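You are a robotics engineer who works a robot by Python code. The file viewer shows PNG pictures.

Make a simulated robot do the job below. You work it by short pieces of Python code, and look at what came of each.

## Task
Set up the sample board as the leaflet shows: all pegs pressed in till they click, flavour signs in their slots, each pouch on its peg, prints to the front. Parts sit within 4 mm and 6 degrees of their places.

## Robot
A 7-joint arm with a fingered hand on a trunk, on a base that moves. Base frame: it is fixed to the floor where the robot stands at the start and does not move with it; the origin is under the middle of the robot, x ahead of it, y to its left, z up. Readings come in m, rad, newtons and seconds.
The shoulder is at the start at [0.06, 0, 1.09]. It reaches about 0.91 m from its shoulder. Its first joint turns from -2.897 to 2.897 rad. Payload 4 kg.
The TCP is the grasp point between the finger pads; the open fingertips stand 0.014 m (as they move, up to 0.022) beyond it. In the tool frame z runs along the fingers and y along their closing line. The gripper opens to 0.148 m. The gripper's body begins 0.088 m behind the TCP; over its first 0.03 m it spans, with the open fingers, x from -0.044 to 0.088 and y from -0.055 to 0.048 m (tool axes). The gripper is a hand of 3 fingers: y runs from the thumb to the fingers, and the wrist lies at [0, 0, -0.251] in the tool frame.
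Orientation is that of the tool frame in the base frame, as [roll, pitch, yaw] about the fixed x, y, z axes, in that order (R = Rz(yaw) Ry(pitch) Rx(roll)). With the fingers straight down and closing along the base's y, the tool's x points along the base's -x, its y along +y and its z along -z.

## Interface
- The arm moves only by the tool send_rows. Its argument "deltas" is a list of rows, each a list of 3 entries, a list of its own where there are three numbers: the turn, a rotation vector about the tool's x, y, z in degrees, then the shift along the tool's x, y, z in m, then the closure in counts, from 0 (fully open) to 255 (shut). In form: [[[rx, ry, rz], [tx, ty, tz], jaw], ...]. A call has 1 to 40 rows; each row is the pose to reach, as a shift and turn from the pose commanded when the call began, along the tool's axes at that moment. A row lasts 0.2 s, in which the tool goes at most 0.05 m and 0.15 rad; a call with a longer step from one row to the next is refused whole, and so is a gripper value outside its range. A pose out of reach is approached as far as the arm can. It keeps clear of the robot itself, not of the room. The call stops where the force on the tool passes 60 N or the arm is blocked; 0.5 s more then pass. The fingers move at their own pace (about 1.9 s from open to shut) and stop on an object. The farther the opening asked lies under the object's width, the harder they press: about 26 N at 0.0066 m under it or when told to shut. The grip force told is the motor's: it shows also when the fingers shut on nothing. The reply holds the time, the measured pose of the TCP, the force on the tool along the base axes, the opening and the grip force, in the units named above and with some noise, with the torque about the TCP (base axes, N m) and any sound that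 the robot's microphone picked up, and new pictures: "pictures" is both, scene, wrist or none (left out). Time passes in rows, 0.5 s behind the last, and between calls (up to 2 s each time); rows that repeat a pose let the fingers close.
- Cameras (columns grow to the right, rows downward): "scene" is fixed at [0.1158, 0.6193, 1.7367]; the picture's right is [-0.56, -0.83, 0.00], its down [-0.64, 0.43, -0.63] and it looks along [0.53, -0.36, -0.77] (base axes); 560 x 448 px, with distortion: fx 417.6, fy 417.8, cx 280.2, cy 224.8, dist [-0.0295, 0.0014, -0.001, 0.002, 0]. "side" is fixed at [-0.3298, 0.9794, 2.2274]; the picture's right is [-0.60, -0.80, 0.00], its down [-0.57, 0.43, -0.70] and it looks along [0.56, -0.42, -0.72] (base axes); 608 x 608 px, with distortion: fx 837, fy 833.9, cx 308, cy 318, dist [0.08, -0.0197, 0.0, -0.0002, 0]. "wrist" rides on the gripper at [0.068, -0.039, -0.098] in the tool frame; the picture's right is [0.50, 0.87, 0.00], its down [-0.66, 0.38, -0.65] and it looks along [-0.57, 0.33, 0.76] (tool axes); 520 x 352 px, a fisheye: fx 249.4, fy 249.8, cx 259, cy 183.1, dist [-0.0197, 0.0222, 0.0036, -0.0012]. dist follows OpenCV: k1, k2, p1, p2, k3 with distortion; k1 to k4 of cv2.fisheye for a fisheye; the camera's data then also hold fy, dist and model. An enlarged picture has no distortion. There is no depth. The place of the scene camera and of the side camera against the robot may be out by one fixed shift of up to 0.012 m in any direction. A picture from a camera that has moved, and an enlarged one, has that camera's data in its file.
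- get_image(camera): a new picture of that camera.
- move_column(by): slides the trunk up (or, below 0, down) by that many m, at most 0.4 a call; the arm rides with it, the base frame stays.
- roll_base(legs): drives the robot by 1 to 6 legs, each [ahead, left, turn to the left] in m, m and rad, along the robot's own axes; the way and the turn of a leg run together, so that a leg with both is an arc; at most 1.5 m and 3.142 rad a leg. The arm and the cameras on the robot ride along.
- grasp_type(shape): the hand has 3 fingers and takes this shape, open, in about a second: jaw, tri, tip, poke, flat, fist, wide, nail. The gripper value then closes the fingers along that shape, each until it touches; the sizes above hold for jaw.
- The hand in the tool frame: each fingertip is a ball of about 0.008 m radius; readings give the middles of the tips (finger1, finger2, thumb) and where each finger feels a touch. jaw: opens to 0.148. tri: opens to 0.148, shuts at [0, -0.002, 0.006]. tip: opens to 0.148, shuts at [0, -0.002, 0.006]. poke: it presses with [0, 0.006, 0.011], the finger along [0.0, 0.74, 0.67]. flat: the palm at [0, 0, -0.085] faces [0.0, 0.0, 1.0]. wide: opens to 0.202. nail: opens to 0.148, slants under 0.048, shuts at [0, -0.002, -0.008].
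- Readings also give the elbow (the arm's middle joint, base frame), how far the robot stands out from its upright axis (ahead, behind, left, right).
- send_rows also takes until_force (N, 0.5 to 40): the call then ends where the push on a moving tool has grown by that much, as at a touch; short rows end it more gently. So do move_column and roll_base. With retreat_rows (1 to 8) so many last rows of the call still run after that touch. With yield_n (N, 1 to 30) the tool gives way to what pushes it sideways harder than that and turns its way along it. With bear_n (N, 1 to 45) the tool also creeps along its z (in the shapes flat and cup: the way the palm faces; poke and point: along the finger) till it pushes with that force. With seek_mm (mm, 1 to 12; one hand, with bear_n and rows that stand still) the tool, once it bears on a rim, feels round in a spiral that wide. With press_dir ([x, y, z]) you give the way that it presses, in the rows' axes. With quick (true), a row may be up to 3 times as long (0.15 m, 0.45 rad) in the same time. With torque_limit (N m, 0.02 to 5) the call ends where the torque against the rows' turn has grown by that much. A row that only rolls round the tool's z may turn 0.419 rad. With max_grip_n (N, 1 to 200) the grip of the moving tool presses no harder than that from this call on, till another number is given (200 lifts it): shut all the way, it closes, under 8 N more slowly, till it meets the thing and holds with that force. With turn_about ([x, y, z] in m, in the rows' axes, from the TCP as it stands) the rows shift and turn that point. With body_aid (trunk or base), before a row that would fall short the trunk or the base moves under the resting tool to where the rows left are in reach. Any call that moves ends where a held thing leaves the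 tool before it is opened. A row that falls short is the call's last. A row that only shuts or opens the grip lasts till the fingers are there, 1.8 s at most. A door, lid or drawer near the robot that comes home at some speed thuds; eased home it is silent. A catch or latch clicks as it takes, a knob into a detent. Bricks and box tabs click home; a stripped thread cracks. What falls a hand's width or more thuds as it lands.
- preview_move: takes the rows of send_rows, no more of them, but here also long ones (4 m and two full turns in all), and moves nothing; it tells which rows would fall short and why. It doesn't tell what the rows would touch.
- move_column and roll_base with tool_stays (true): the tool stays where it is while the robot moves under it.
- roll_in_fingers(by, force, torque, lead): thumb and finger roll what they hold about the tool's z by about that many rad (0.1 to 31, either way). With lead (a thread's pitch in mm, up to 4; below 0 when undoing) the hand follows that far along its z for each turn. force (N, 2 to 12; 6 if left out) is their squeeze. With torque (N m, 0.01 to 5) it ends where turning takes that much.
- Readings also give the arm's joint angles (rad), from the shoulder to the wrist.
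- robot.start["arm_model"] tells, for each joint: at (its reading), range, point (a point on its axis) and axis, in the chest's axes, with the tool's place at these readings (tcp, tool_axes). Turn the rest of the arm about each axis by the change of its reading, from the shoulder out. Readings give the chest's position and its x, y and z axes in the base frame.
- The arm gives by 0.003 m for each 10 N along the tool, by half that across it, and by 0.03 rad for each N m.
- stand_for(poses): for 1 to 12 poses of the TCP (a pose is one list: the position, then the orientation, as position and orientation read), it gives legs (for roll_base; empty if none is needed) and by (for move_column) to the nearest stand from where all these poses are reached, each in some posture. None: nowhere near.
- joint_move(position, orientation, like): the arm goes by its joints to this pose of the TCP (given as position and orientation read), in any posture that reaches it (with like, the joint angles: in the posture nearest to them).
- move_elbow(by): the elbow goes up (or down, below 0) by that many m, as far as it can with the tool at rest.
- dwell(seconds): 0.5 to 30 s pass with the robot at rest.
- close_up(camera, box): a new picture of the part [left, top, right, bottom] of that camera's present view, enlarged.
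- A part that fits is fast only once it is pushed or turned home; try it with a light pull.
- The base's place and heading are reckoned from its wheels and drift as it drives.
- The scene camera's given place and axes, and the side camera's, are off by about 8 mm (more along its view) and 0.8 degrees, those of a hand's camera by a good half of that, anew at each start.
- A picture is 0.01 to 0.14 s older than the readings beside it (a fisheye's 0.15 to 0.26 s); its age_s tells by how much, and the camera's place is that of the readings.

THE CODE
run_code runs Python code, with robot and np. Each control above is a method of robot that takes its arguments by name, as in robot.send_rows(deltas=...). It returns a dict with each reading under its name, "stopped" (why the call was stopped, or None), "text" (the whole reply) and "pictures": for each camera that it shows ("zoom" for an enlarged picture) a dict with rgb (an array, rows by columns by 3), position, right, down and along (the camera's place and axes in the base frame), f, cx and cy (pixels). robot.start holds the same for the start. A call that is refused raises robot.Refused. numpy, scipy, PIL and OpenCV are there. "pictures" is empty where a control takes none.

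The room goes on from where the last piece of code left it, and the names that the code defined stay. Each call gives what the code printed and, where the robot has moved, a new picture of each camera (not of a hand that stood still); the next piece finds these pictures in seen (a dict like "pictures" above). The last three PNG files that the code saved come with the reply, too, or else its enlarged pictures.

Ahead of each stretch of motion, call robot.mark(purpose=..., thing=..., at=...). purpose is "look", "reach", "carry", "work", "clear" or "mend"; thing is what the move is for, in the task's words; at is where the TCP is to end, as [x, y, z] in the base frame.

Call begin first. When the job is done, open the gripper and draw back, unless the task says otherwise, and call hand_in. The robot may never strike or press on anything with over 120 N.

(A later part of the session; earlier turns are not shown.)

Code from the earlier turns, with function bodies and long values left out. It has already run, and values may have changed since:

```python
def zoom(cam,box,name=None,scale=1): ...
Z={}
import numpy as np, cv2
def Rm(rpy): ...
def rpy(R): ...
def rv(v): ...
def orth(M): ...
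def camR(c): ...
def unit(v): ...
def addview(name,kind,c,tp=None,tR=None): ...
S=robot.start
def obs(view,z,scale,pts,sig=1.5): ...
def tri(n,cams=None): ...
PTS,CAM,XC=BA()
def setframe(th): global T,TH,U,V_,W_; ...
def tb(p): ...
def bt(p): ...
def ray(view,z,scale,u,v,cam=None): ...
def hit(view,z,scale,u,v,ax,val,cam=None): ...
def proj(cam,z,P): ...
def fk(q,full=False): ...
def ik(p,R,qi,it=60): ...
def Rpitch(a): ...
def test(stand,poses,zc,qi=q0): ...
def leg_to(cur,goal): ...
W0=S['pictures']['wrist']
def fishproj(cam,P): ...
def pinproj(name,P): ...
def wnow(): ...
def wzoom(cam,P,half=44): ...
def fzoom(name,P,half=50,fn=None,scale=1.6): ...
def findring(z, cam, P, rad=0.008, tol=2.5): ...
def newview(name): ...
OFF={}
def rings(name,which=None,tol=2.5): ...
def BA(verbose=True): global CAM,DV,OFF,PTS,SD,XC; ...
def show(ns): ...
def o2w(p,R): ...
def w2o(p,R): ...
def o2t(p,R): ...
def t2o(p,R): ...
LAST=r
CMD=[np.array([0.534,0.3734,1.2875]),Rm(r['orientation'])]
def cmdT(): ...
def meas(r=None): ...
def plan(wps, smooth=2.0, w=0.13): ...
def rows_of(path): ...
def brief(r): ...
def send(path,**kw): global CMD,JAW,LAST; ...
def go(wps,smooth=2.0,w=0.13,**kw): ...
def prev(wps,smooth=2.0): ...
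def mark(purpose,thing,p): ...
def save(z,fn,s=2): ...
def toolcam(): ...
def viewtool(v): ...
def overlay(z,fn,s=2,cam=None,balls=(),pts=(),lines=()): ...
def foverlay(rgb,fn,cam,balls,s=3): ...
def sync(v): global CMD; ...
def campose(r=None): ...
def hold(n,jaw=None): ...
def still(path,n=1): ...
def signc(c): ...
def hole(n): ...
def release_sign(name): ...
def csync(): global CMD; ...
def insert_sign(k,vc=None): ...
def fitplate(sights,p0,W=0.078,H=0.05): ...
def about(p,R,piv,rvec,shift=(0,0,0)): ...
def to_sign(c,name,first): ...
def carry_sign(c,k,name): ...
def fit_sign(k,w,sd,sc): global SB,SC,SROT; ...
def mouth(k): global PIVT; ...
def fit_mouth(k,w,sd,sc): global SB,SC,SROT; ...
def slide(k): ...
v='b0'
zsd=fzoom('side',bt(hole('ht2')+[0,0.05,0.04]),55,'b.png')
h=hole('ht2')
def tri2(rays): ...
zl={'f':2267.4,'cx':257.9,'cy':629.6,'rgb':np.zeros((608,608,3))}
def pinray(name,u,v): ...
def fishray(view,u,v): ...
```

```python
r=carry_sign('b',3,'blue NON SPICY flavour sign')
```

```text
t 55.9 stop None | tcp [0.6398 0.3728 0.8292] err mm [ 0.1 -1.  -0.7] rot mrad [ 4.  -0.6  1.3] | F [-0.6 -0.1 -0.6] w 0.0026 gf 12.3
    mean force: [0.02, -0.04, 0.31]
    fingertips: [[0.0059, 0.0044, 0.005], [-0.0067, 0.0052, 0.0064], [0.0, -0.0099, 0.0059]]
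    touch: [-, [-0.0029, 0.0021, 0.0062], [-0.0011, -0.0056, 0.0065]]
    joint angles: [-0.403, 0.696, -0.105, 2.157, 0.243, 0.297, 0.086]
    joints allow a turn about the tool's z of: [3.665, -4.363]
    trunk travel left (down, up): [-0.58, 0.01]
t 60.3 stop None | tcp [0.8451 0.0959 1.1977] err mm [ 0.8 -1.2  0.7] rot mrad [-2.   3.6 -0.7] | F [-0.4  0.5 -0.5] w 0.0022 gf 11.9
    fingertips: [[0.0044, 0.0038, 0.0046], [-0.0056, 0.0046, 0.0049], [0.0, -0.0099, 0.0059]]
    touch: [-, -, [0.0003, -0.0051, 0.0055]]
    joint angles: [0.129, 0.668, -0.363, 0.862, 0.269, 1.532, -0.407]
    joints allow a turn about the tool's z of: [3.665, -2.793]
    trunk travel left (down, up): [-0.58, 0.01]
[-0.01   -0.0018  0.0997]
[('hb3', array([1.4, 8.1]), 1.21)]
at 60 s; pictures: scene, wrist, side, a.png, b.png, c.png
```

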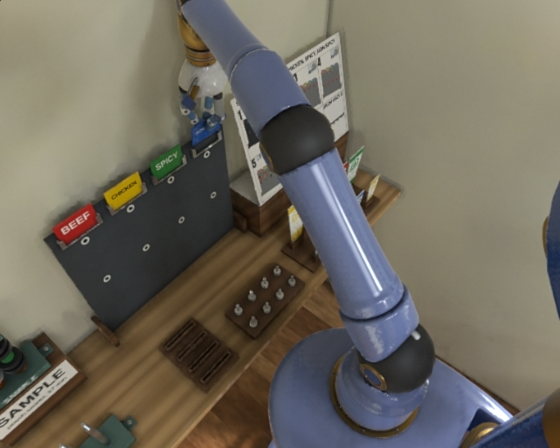

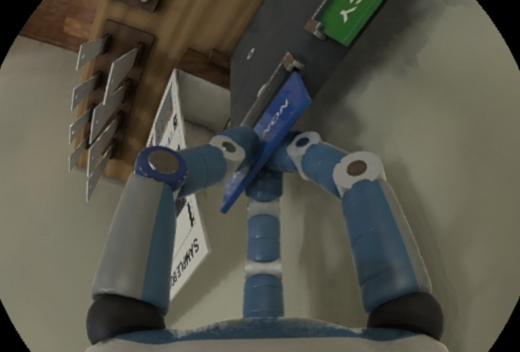

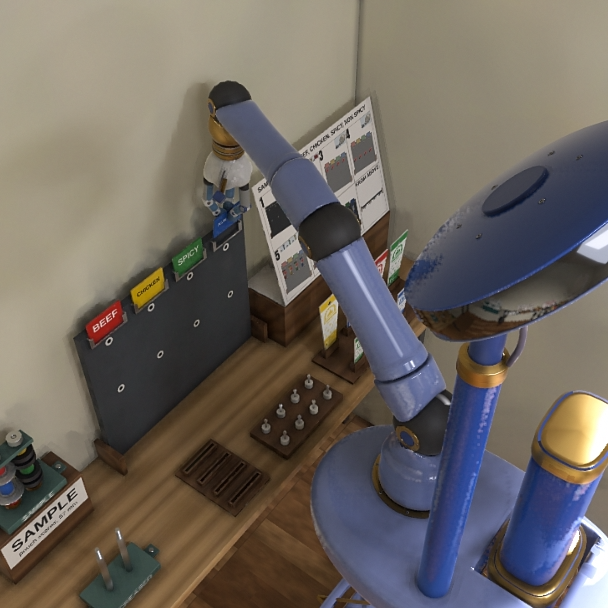

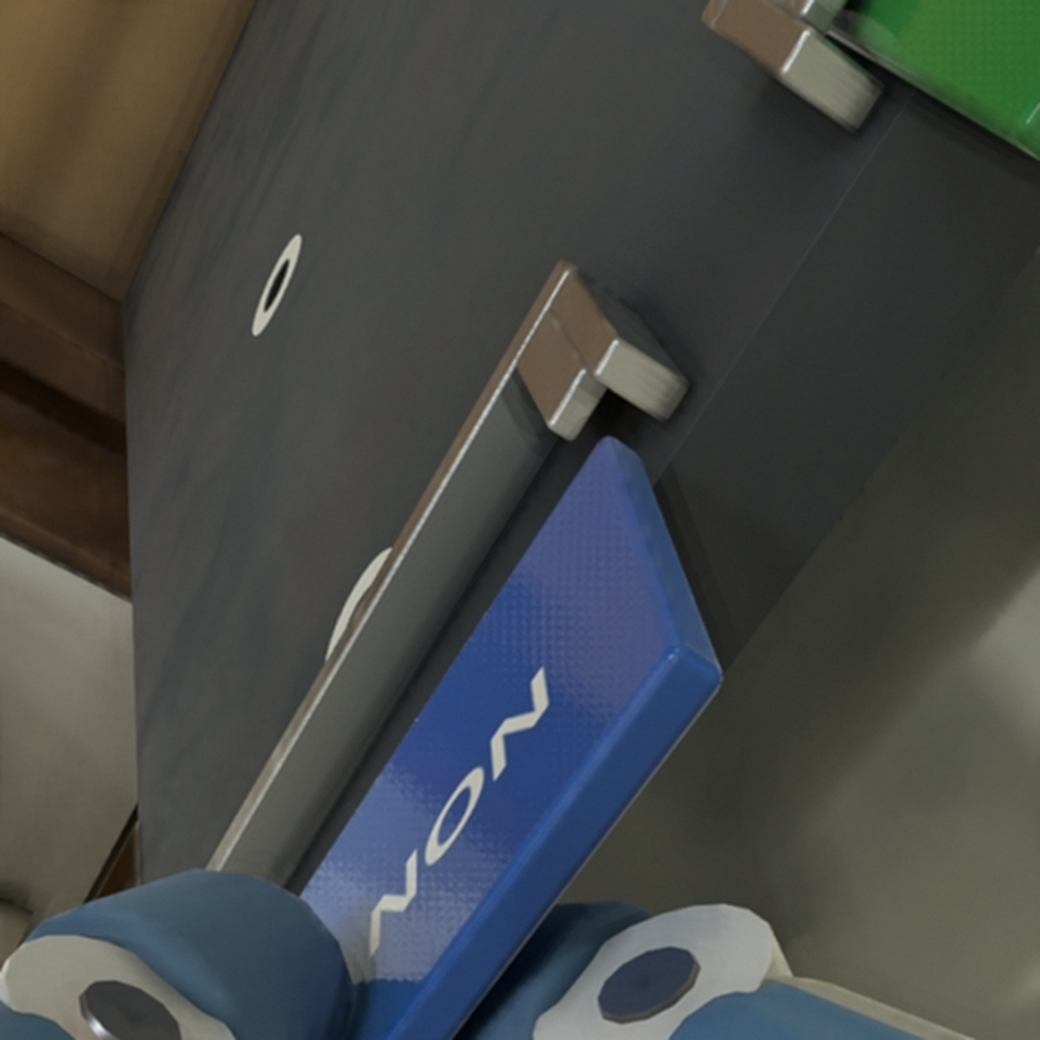

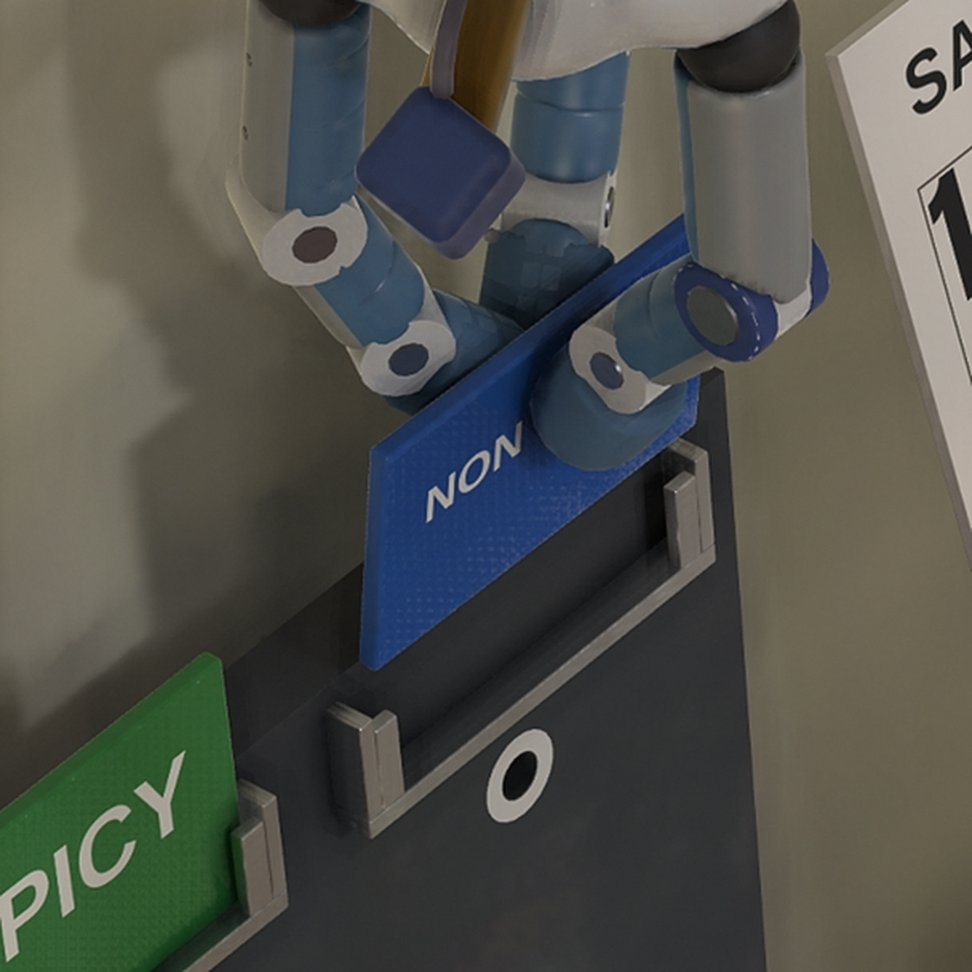

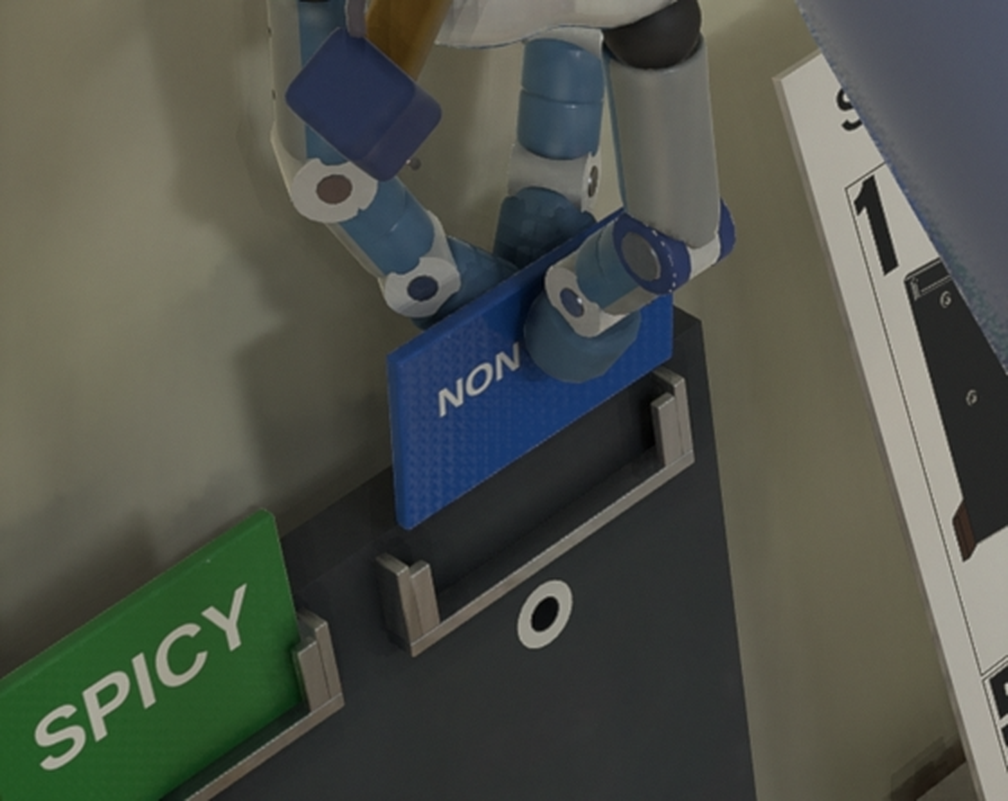

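```python
fit_sign(3,dict(TL=(674,648),BL=(605,436),wf=(617,341),lip=(550,428)),dict(TL=(386,455),BL=(375,672),BR=(696,425),wf=(360,731),lip=(396,713)),dict(TL=(399,363),BL=(408,531),BR=(672,357),wf=(394,576),lip=(429,563)))
if np.abs(np.degrees(SROT))[[0,2]].max()<3 and abs(SB[1]-hole('ht3')[1])<0.004: r=mouth(3)
```

```text
rms 0.51 TH 16.454
mount [-0.006   0.0004 -0.0008  0.0025 -0.0005 -0.0035] +- [0.001  0.0011 0.0019 0.0013 0.0021 0.0022]
off {1: array([0.0006, 0.003 , 0.0056])}
  s1b [-0.3241  1.0407 -0.636   1.4894 -0.302  -0.3211]
  s1c [ 1.3306 -1.0106 -0.258  -1.3895 -0.5722  0.7207]
  s1d [-0.3563  0.0184 -0.032  -0.8769 -0.984   0.746 ]
  s2 [ 0.4008 -0.386  -0.4208  0.7385  0.1954 -0.4393]
  s2m [-0.8265 -1.6019  0.6697 -0.4823  0.6875  0.8131]
  s3 [-1.099   0.7899 -0.1311  0.4429  0.8144  0.0259]
wf [-0.0068  0.0431  0.0434]
lip [-0.0072  0.0346  0.0416]
res mm [0.05 0.12 0.3  0.24 0.12 0.27 0.11 0.19]
[-0.0082 -0.0009  0.0534] [-0.7633 -9.8077 -1.5538]
{'TL': array([-0.0156,  0.0389,  0.1022]), 'TR': array([-0.0178, -0.0391,  0.1031]), 'BL': array([-0.0071,  0.0381,  0.053 ]), 'BR': array([-0.0093, -0.0398,  0.0538])}
tcp [-0.011  -0.0006  0.0999]
sync [ 0.6 -0.8  0.6] [2.2 4.9 1.7]
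t 61.5 stop None | tcp [0.8495 0.0968 1.1896] err mm [ 0.5 -0.  -1.4] rot mrad [ 0.7 -6.1 -0.7] | F [-0.3 -0.1 -0.1] w 0.0022 gf 12.0
    fingertips: [[0.0044, 0.0038, 0.0046], [-0.0056, 0.0046, 0.0049], [0.0, -0.0099, 0.0059]]
    touch: [-, -, [-0.0008, -0.0049, 0.0053]]
    joint angles: [0.145, 0.682, -0.349, 0.857, 0.284, 1.524, -0.435]
    joints allow a turn about the tool's z of: [3.665, -2.793]
    trunk travel left (down, up): [-0.58, 0.01]
[('hb3', array([ 2.1, -3.6]), 1.19)]
at 62 s; pictures: scene, wrist, side, a.png, b.png, c.png
```

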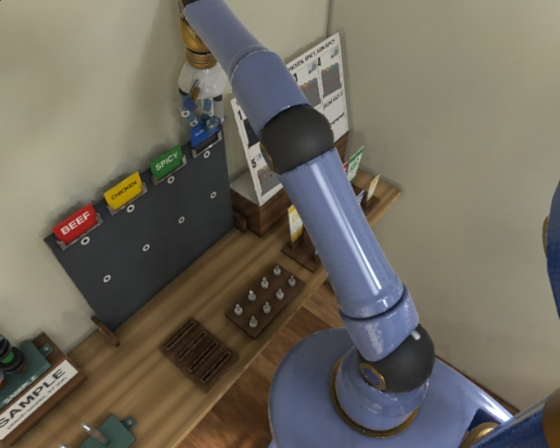

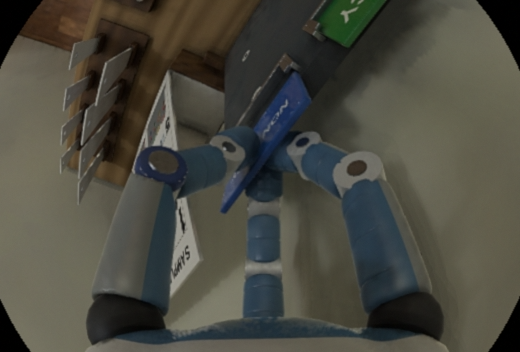

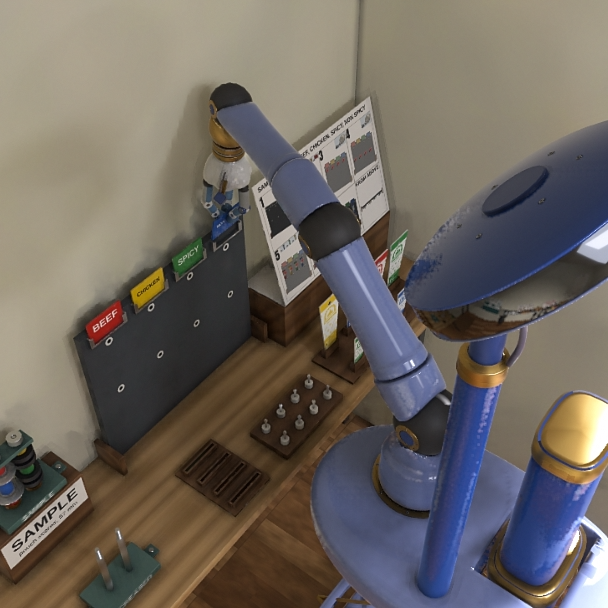

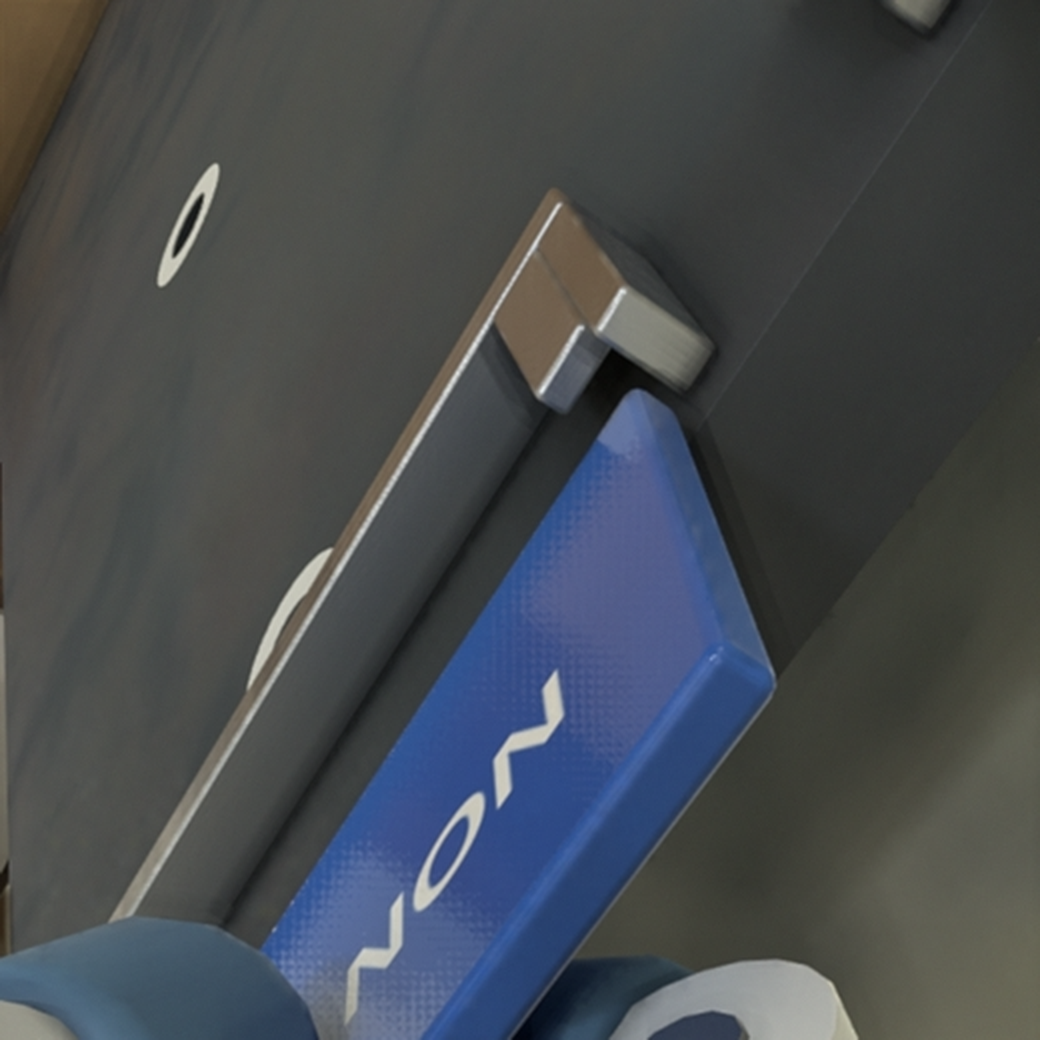

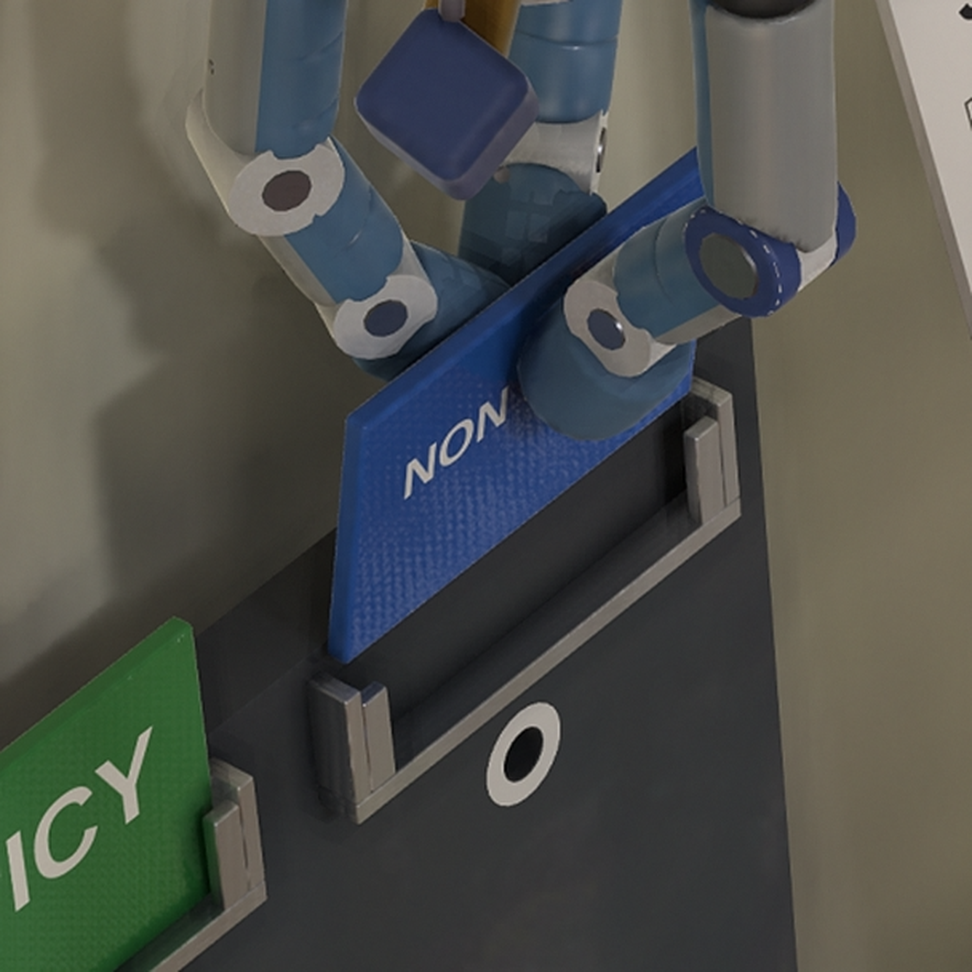

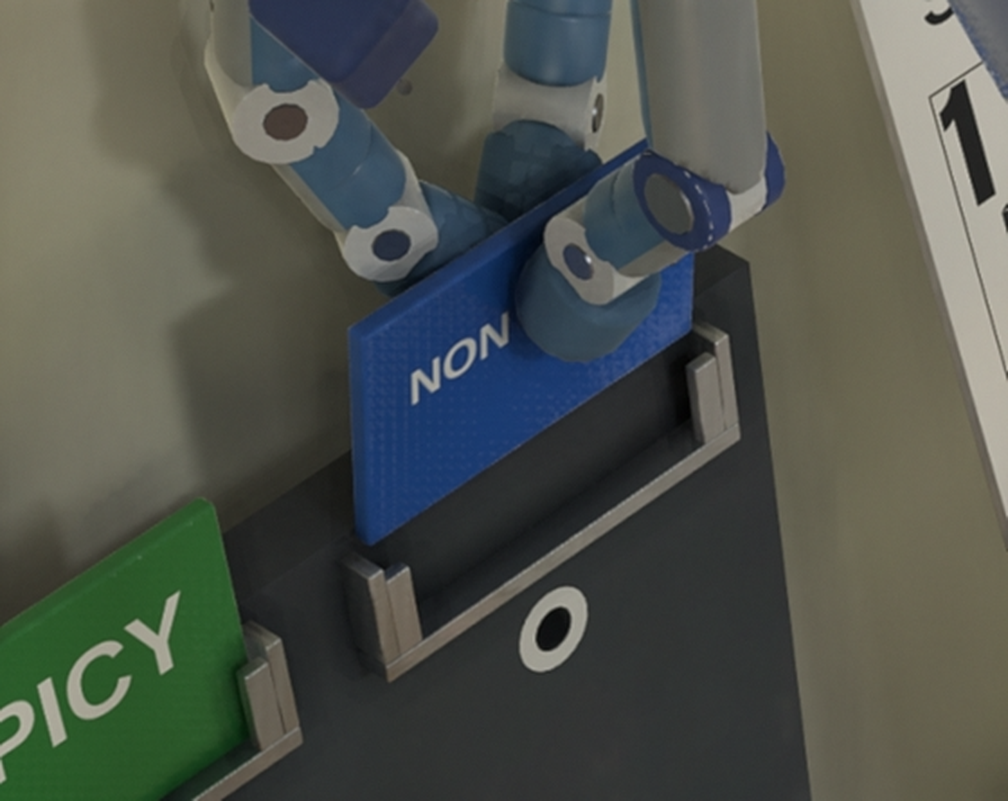

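```python
fit_mouth(3,dict(TL=(719,646),BL=(630,389),wf=(625,287),lip=(538,395)),dict(TL=(361,427),BL=(344,665),BR=(690,391)),dict(TL=(362,335),BL=(369,547),BR=(692,330)))
if abs(SB[1]-hole('ht3')[1])<0.0012 and abs(SB[0]-hole('ht3')[0]+0.004)<0.0012: r=slide(3)
```

```text
res mm [0.17 0.17 0.27 0.17 0.03 0.39 0.21 0.11]
[-0.0041  0.0004  0.0471] [  0.0663 -10.0961  -0.1562]
{'TL': array([-0.0128,  0.0393,  0.0964]), 'TR': array([-0.013 , -0.0387,  0.0963]), 'BL': array([-0.004 ,  0.0394,  0.0472]), 'BR': array([-0.0042, -0.0386,  0.0471])}
tcp [-0.0069 -0.0002  0.0925] cmd [-0.007  -0.0005  0.0931]
sync [ 0.1  0.4 -0.6] [ 1.7 -5.5 -1.3]
t 63.1 stop None | tcp [0.8527 0.0965 1.169 ] err mm [-0.2  0.1  0.9] rot mrad [-1.  -0.6  0.6] | F [ 1.3 -0.1  3.8] w 0.0022 gf 12.3
    fingertips: [[0.0055, 0.0046, 0.0054], [-0.0057, 0.0058, 0.0047], [0.0, -0.0099, 0.0059]]
    touch: [-, -, [0.0003, -0.0053, 0.0056]]
    joint angles: [0.138, 0.688, -0.344, 0.916, 0.283, 1.461, -0.443]
    joints allow a turn about the tool's z of: [3.665, -2.793]
    trunk travel left (down, up): [-0.58, 0.01]
[-0.0037 -0.0007  0.0705]
at 63 s; pictures: scene, wrist, side, a.png
```

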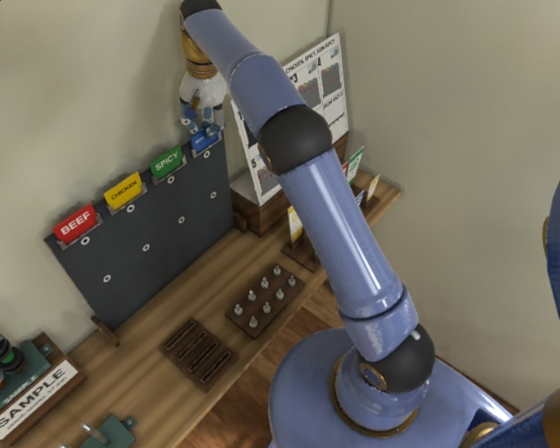

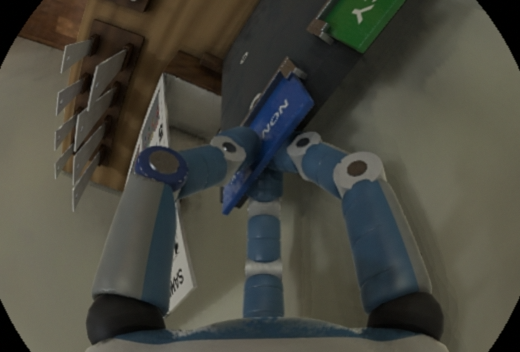

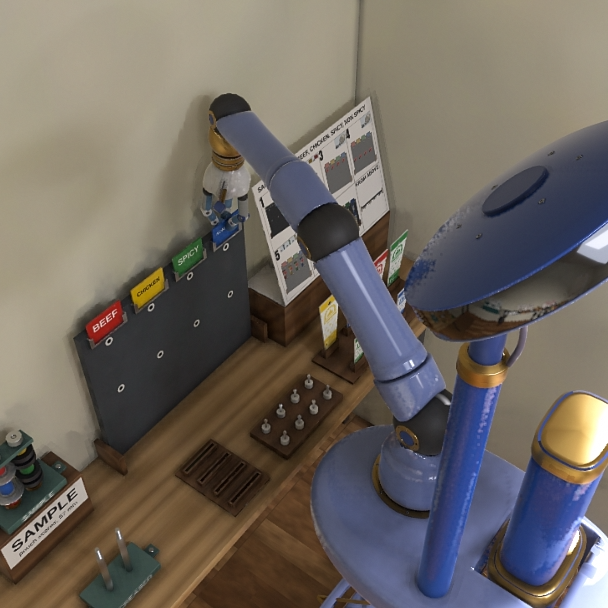

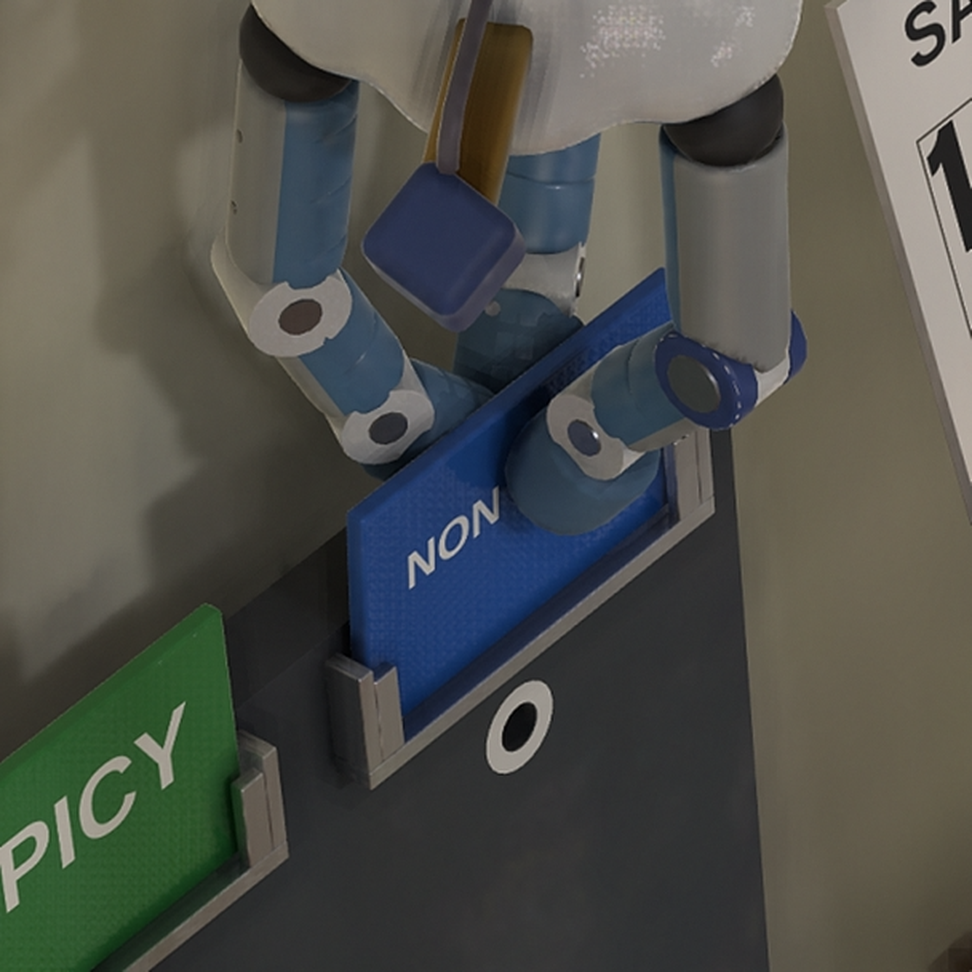

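```python
p,R=cmdT()
mark('clear','blue NON SPICY flavour sign',p+[-0.06,0.01,0.045])
send(hold(2,203))
r=go([(p+[0,0,0.034],None,None,0.015),(p+[-0.06,0.03,0.045],Rpitch(0),None,0.035)])
def basepose(r): 
    x,y,h=r['robot x, y, heading']; return np.array([x,y,h])
def chest(r):
    A=np.array(r['chest axes']).T; return np.array(r['chest position']),orth(A)
b0=basepose(r); c0,A0=chest(r)
g=bt([0.025,0.15,0]); leg=leg_to(b0,[g[0],g[1],b0[2]]); print(leg)
pf0=tb(PTS['pf0']); mark('reach','peg',pf0+[0,0,-0.017])
def ride(r_old,r_new):
    global CMD,LAST
    c0,A0=chest(r_old); c1,A1=chest(r_new); Q=A1@A0.T
    CMD=[c1+Q@(CMD[0]-c0),Q@CMD[1]]; LAST=r_new
r1=robot.roll_base(legs=[leg]); ride(r,r1); OFF[2]=OFF[1].copy(); STAND=2
r2=robot.move_column(by=-0.07); ride(r1,r2); r=r2; brief(r)
cam=newview('w5'); rings('w5',tol=3.5)
zsd=fzoom('side',bt(hole('ht3')+[0,0.05,0.04]),55,'b.png')
```

```text
t 64.7 stop None | tcp [0.8533 0.0957 1.1675] err mm [ 0.4 -0.7 -0.6] rot mrad [-2.  -1.6 -0.4] | F [-0.1  0.4  0. ] w 0.0311 gf 0.1
    mean force: [0.65, 0.14, 1.1]
    fingertips: [[0.0199, 0.0119, 0.0056], [-0.0202, 0.0123, 0.0062], [0.0002, -0.0233, 0.0056]]
    joint angles: [0.138, 0.686, -0.344, 0.922, 0.283, 1.457, -0.443]
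    joints allow a turn about the tool's z of: [3.665, -2.793]
    trunk travel left (down, up): [-0.58, 0.01]
t 66.6 stop None | tcp [0.7924 0.1262 1.213 ] err mm [-0.4 -0.2 -0.1] rot mrad [ 0.  -0.6  3.6] | F [0.8 0.4 0.2] w 0.0311 gf 0.0
    fingertips: [[0.0199, 0.0119, 0.0056], [-0.0202, 0.0123, 0.0062], [0.0002, -0.0233, 0.0056]]
    joint angles: [0.052, 0.548, -0.37, 1.011, 0.188, 1.611, -0.372]
    joints allow a turn about the tool's z of: [3.665, -2.793]
    trunk travel left (down, up): [-0.58, 0.01]
[np.float64(-0.20056569438072552), np.float64(-0.11390521130889945), np.float64(0.0)]
t 70.3 stop None | tcp [0.5914 0.0115 1.1438] err mm [-0.4 -1.  -1.3] rot mrad [-2.  -1.4  4.6] | F [ 0.1  0.3 -0.2] w 0.0311 gf 0.1
    fingertips: [[0.0199, 0.0119, 0.0056], [-0.0202, 0.0123, 0.0062], [0.0002, -0.0233, 0.0056]]
    joint angles: [0.052, 0.55, -0.37, 1.009, 0.19, 1.613, -0.372]
    trunk travel left (down, up): [-0.51, 0.08]
[('ht3', array([-6.4,  0. ]), 1.12), ('hb2', array([-2.3, -0.7]), 1.14), ('hb3', array([-5.3, -0.9]), 1.13)]
at 70 s; pictures: scene, wrist, side, b.png
```

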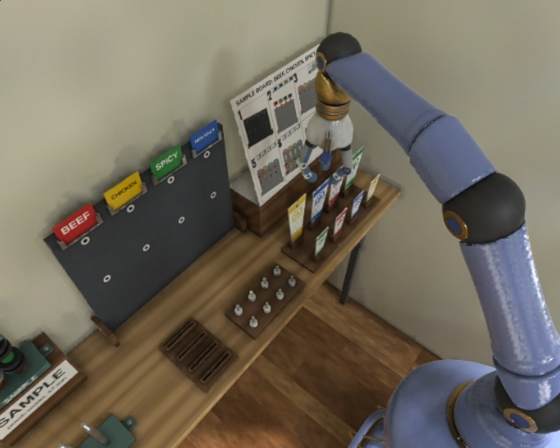

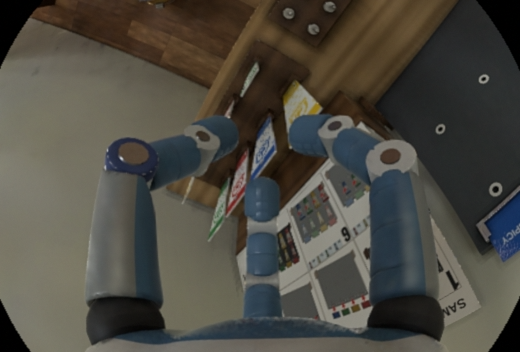

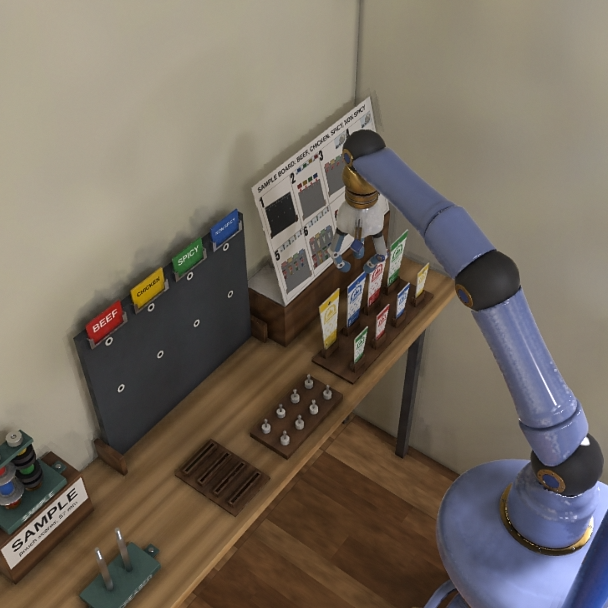

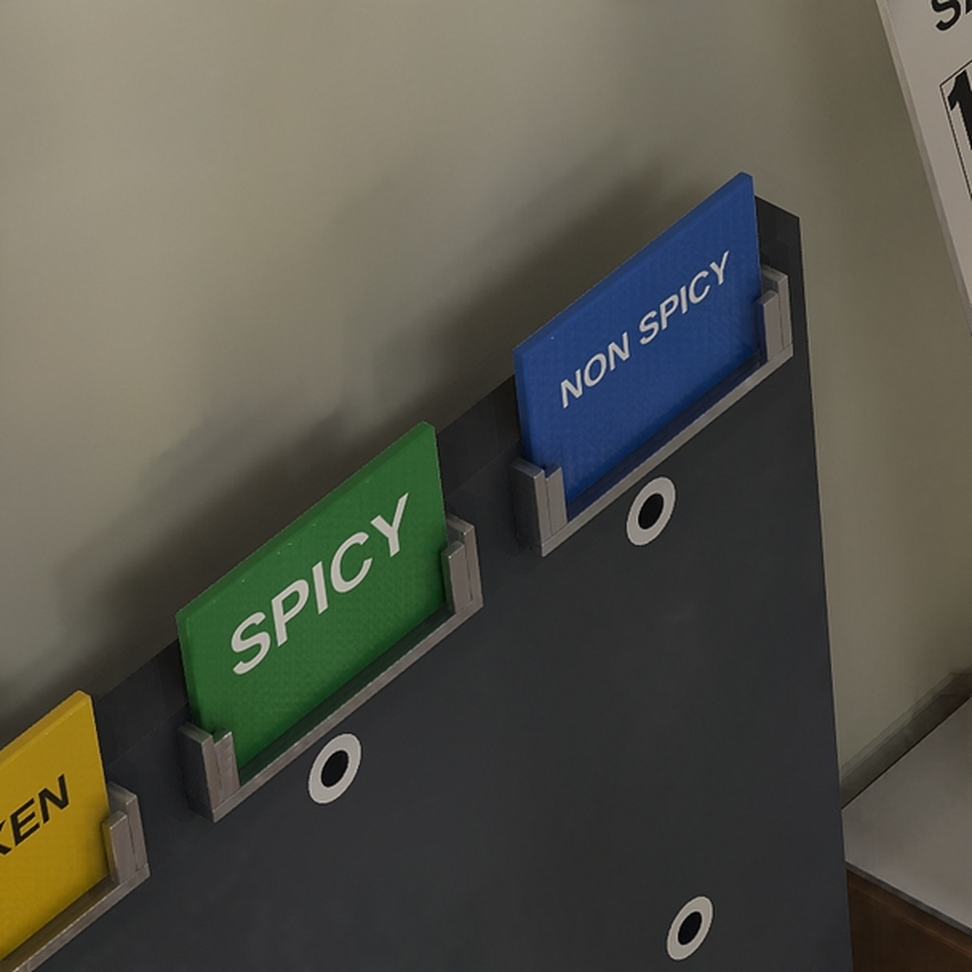

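```python
h=hole('ht3'); print('blue top front',hit('side',zsd,1.6,523,358,2,h[2]+0.0745)-h,hit('side',zsd,1.6,752,177,2,h[2]+0.0745)-h)
Z['w5a']=zoom('wrist',[215,0,345,130]); save(Z['w5a'],'a.png')
Z['w5b']=zoom('wrist',[175,100,325,250]); save(Z['w5b'],'b.png')
BA(); 
pf0=tb(PTS['pf0']); print(pf0,tb(PTS['ptFL']))
wps=[([pf0[0],pf0[1]-0.03,pf0[2]+0.12],Rpitch(0),None,0.044),(pf0+[0,0,0.045],None,None,0.025),(pf0+[0,0,0.035],None,None,0.007)]
prev(wps)
r=send(still(plan(wps,2)))
cam=newview('p0')
Z['p0']=zoom('wrist',[175,60,355,240]); overlay(Z['p0'],'c.png',2,cam,pts=[PTS[n] for n in PTS if n[:2] in('pf','pb')])
```

```text
blue top front [-0.0039  0.0394  0.0745] [-0.0036 -0.0392  0.0745]
rms 0.51 TH 16.447
mount [-0.0061  0.0005 -0.0009  0.0023 -0.0007 -0.0035] +- [0.001  0.001  0.0019 0.0012 0.002  0.0021]
off {1: array([0.0005, 0.0027, 0.0056]), 2: array([0.0029, 0.0048, 0.0048])}
  s1d [-0.4046  0.0768 -0.0598 -0.7395 -1.0144  0.7756]
  s2 [ 0.3574 -0.2725 -0.5503  0.8289  0.1803 -0.4628]
  s2m [-0.8749 -1.4826  0.5421 -0.4203  0.6774  0.7842]
  s3 [-1.3556  1.2596 -0.2767 -0.57    0.0682  0.0404]
  s3m [ 0.2866 -0.8906  0.7323  0.7251  1.3466 -0.043 ]
  w5 [ 0.0105  0.017  -0.3391 -0.8082 -0.4264  0.0425]
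[0.6009 0.2392 0.826 ] [0.5759 0.2637 0.7928]
every row is in reach
fingertips at the last pose, as now bent (base frame): [[0.51, 0.417, 0.853], [0.521, 0.378, 0.853], [0.482, 0.388, 0.853]]
t 73.2 stop None | tcp [0.5984 0.2395 0.8591] err mm [-2.6  0.3 -1.9] rot mrad [-2.  -1.6  3. ] | F [ 0.4 -1.3 -0.4] w 0.0311 gf 0.0
    fingertips: [[0.0199, 0.0119, 0.0056], [-0.0202, 0.0123, 0.0062], [0.0002, -0.0233, 0.0056]]
    joint angles: [-0.339, 0.754, -0.229, 1.564, 0.208, 0.848, 0.024]
    joints allow a turn about the tool's z of: [3.491, -3.84]
    trunk travel left (down, up): [-0.51, 0.08]
at 73 s; pictures: scene, wrist, side, a.png, b.png, c.png
```

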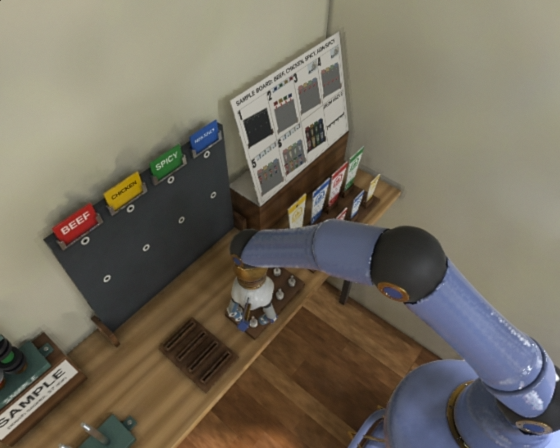

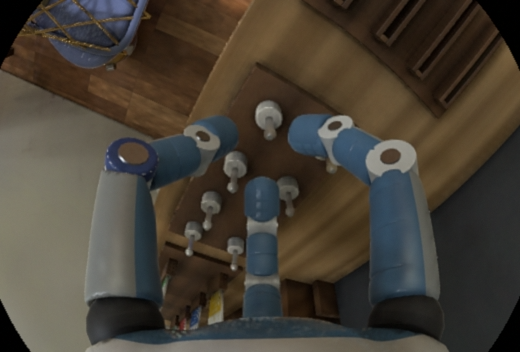

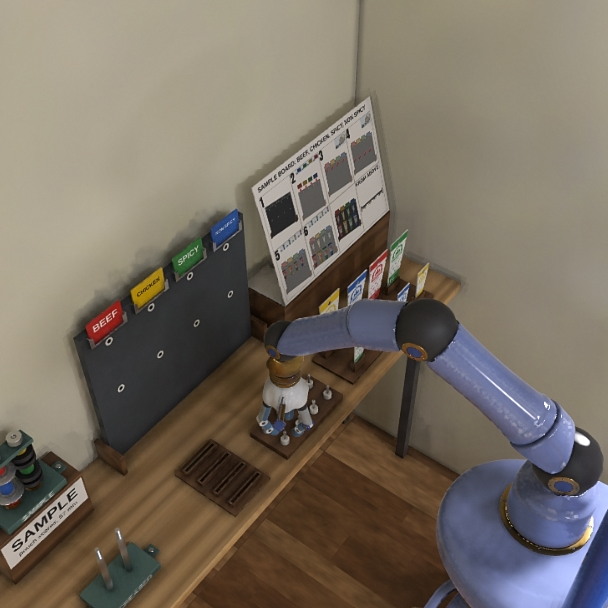

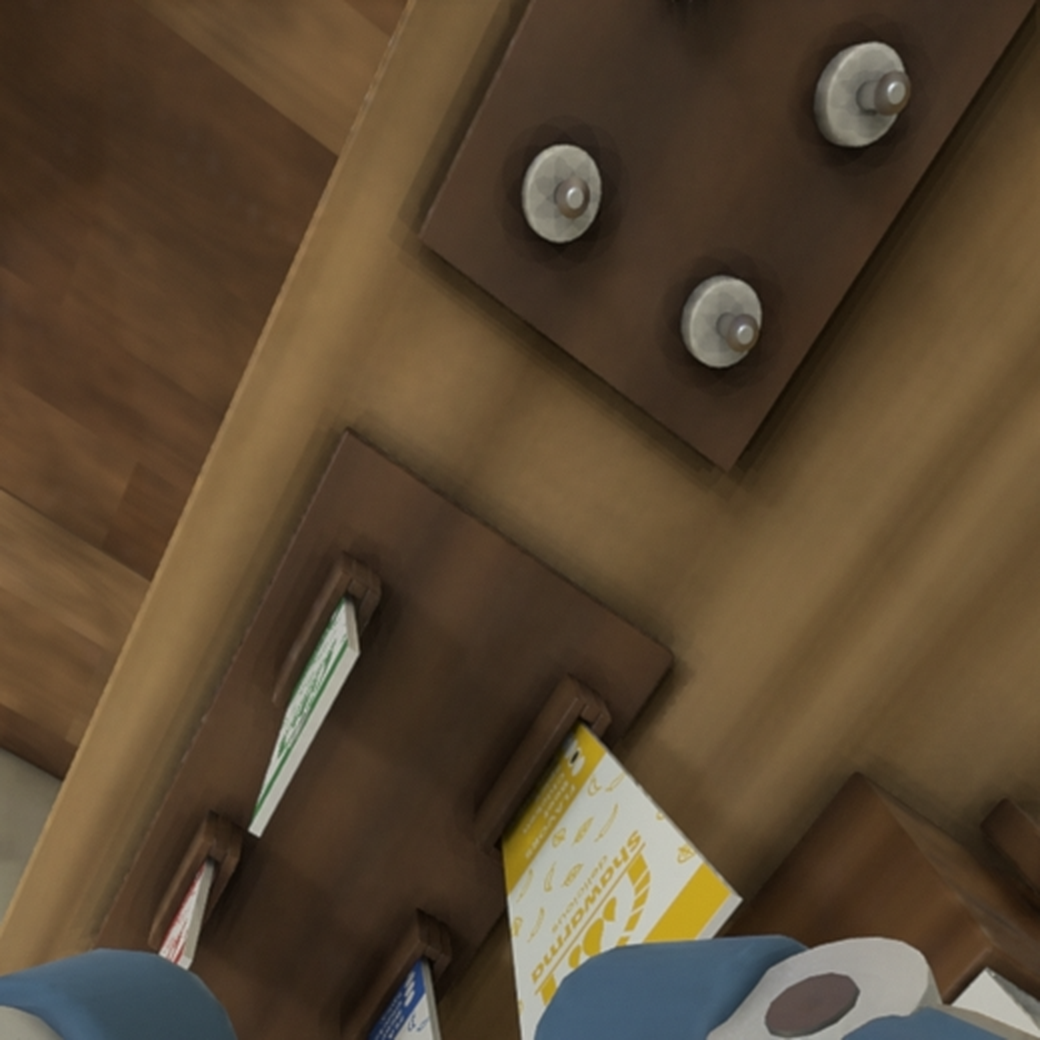

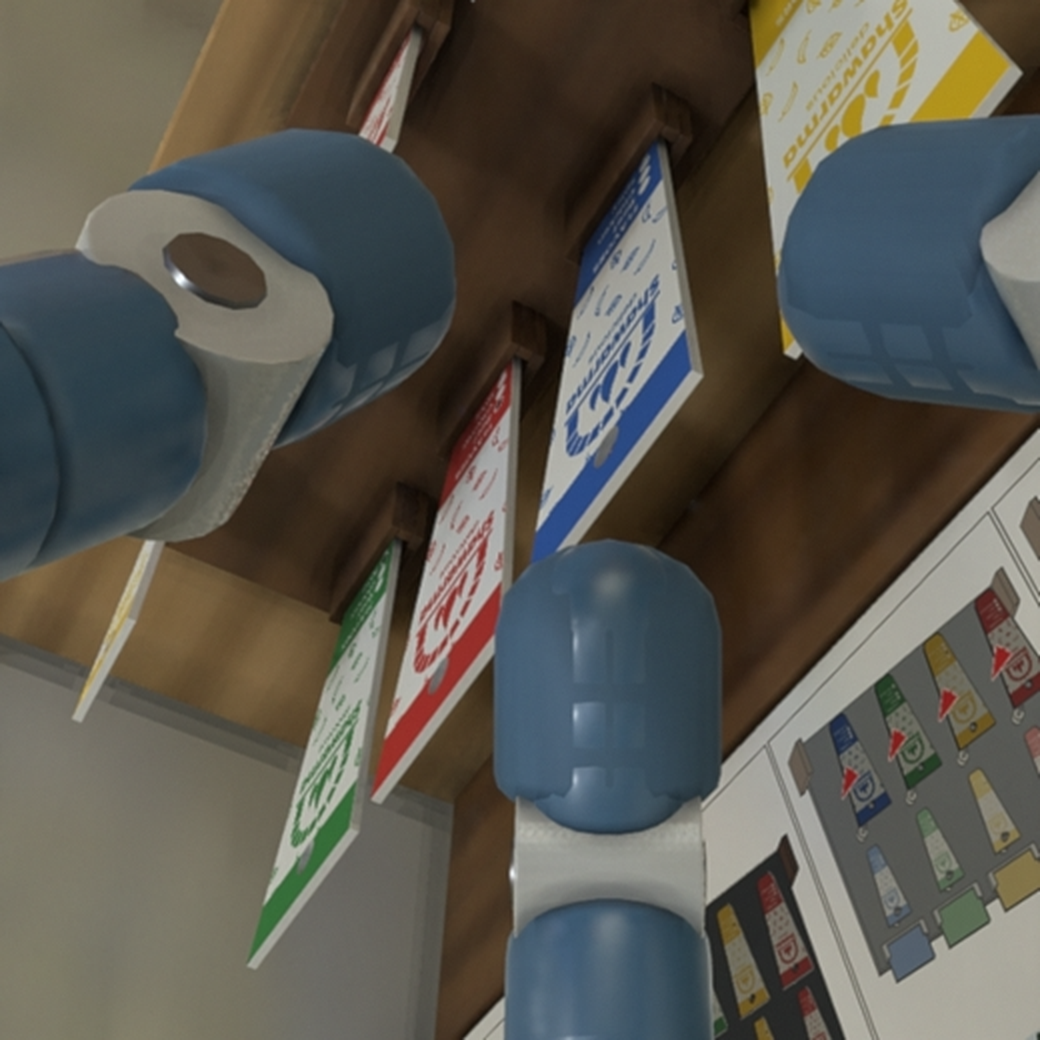

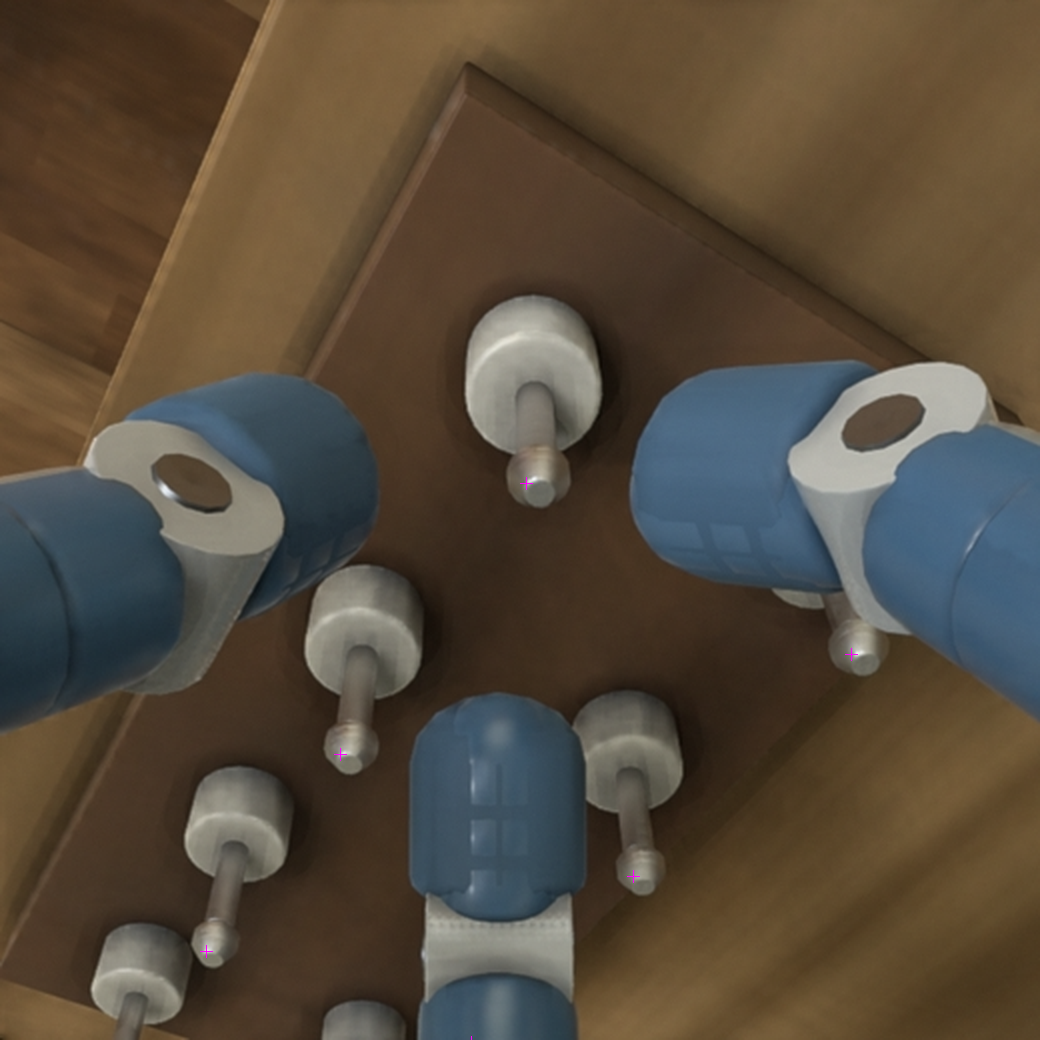

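```python
obs('w5',Z['w5a'],2,dict(pf3=(571,196),pb3=(739,331),pb2=(890,93),ptFR=(422,237),ptBR=(727,472),SgL=(355,655),SgR=(254,834),LyL=(737,902)),2)
obs('w5',Z['w5b'],2,dict(LbL=(699,375),LrR=(377,801),LgL=(355,830),LgR=(252,966),SyL=(131,620),SyR=(77,720),LyR=(792,356)),2)
obs('p0',Z['p0'],2,dict(pf0=(539,476),pf1=(351,746),pf2=(215,942),pb0=(858,647),pb1=(640,870),ptFL=(467,98)),2)
BA(); p,R=viewtool('p0'); print(p,R); pf0=tb(PTS['pf0']); zt=tb(PTS['ptFL'])[2]; print(pf0,zt)
def circ(c,rad,ax=(0,0,1)):
    ax=unit(ax); e1=unit(np.cross(ax,[.3,.7,.1])); e2=np.cross(ax,e1); an=np.linspace(0,2*np.pi,50)
    return [bt(c+rad*(np.cos(a)*e1+np.sin(a)*e2)) for a in an]
b0=np.array([pf0[0],pf0[1],zt])
z=zoom('wrist',[215,85,325,195])
overlay(z,'a.png',2,CAM['p0'],balls=[(PTS['pf0'],.0037)]+[(bt(p+R@np.array(f)),.01) for f in r['fingertips']],lines=[circ(b0,.009),circ(b0+[0,0,.012],.009),circ(b0+[0,0,.012],.0025)])
```

```text
rms 0.53 TH 16.435
mount [-0.0059  0.0005 -0.0011  0.0021 -0.0006 -0.0033] +- [0.0009 0.001  0.0019 0.0011 0.0019 0.002 ]
off {1: array([0.0008, 0.0033, 0.0054]), 2: array([0.0019, 0.0046, 0.0078])}
  s2 [ 0.3363 -0.3221 -0.4516  0.7946  0.1573 -0.1285]
  s2m [-0.8846 -1.529   0.6322 -0.4472  0.6439  1.133 ]
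  s3 [-1.2855  1.0519 -0.253  -0.6821  0.0157  0.0381]
  s3m [ 0.3597 -1.0961  0.7622  0.6185  1.273  -0.0447]
  w5 [ 0.2893  0.0139 -0.6341 -0.6062 -1.4292 -1.3455]
  p0 [-0.282   0.0025  1.4544  0.0206  0.5882  1.2344]
[0.5966 0.2396 0.8587] [[-0.0055  1.     -0.0015]
 [ 1.      0.0055  0.0009]
 [ 0.0009 -0.0015 -1.    ]]
[0.6012 0.24   0.8257] 0.792296903320721
at 73 s; pictures: a.png
```

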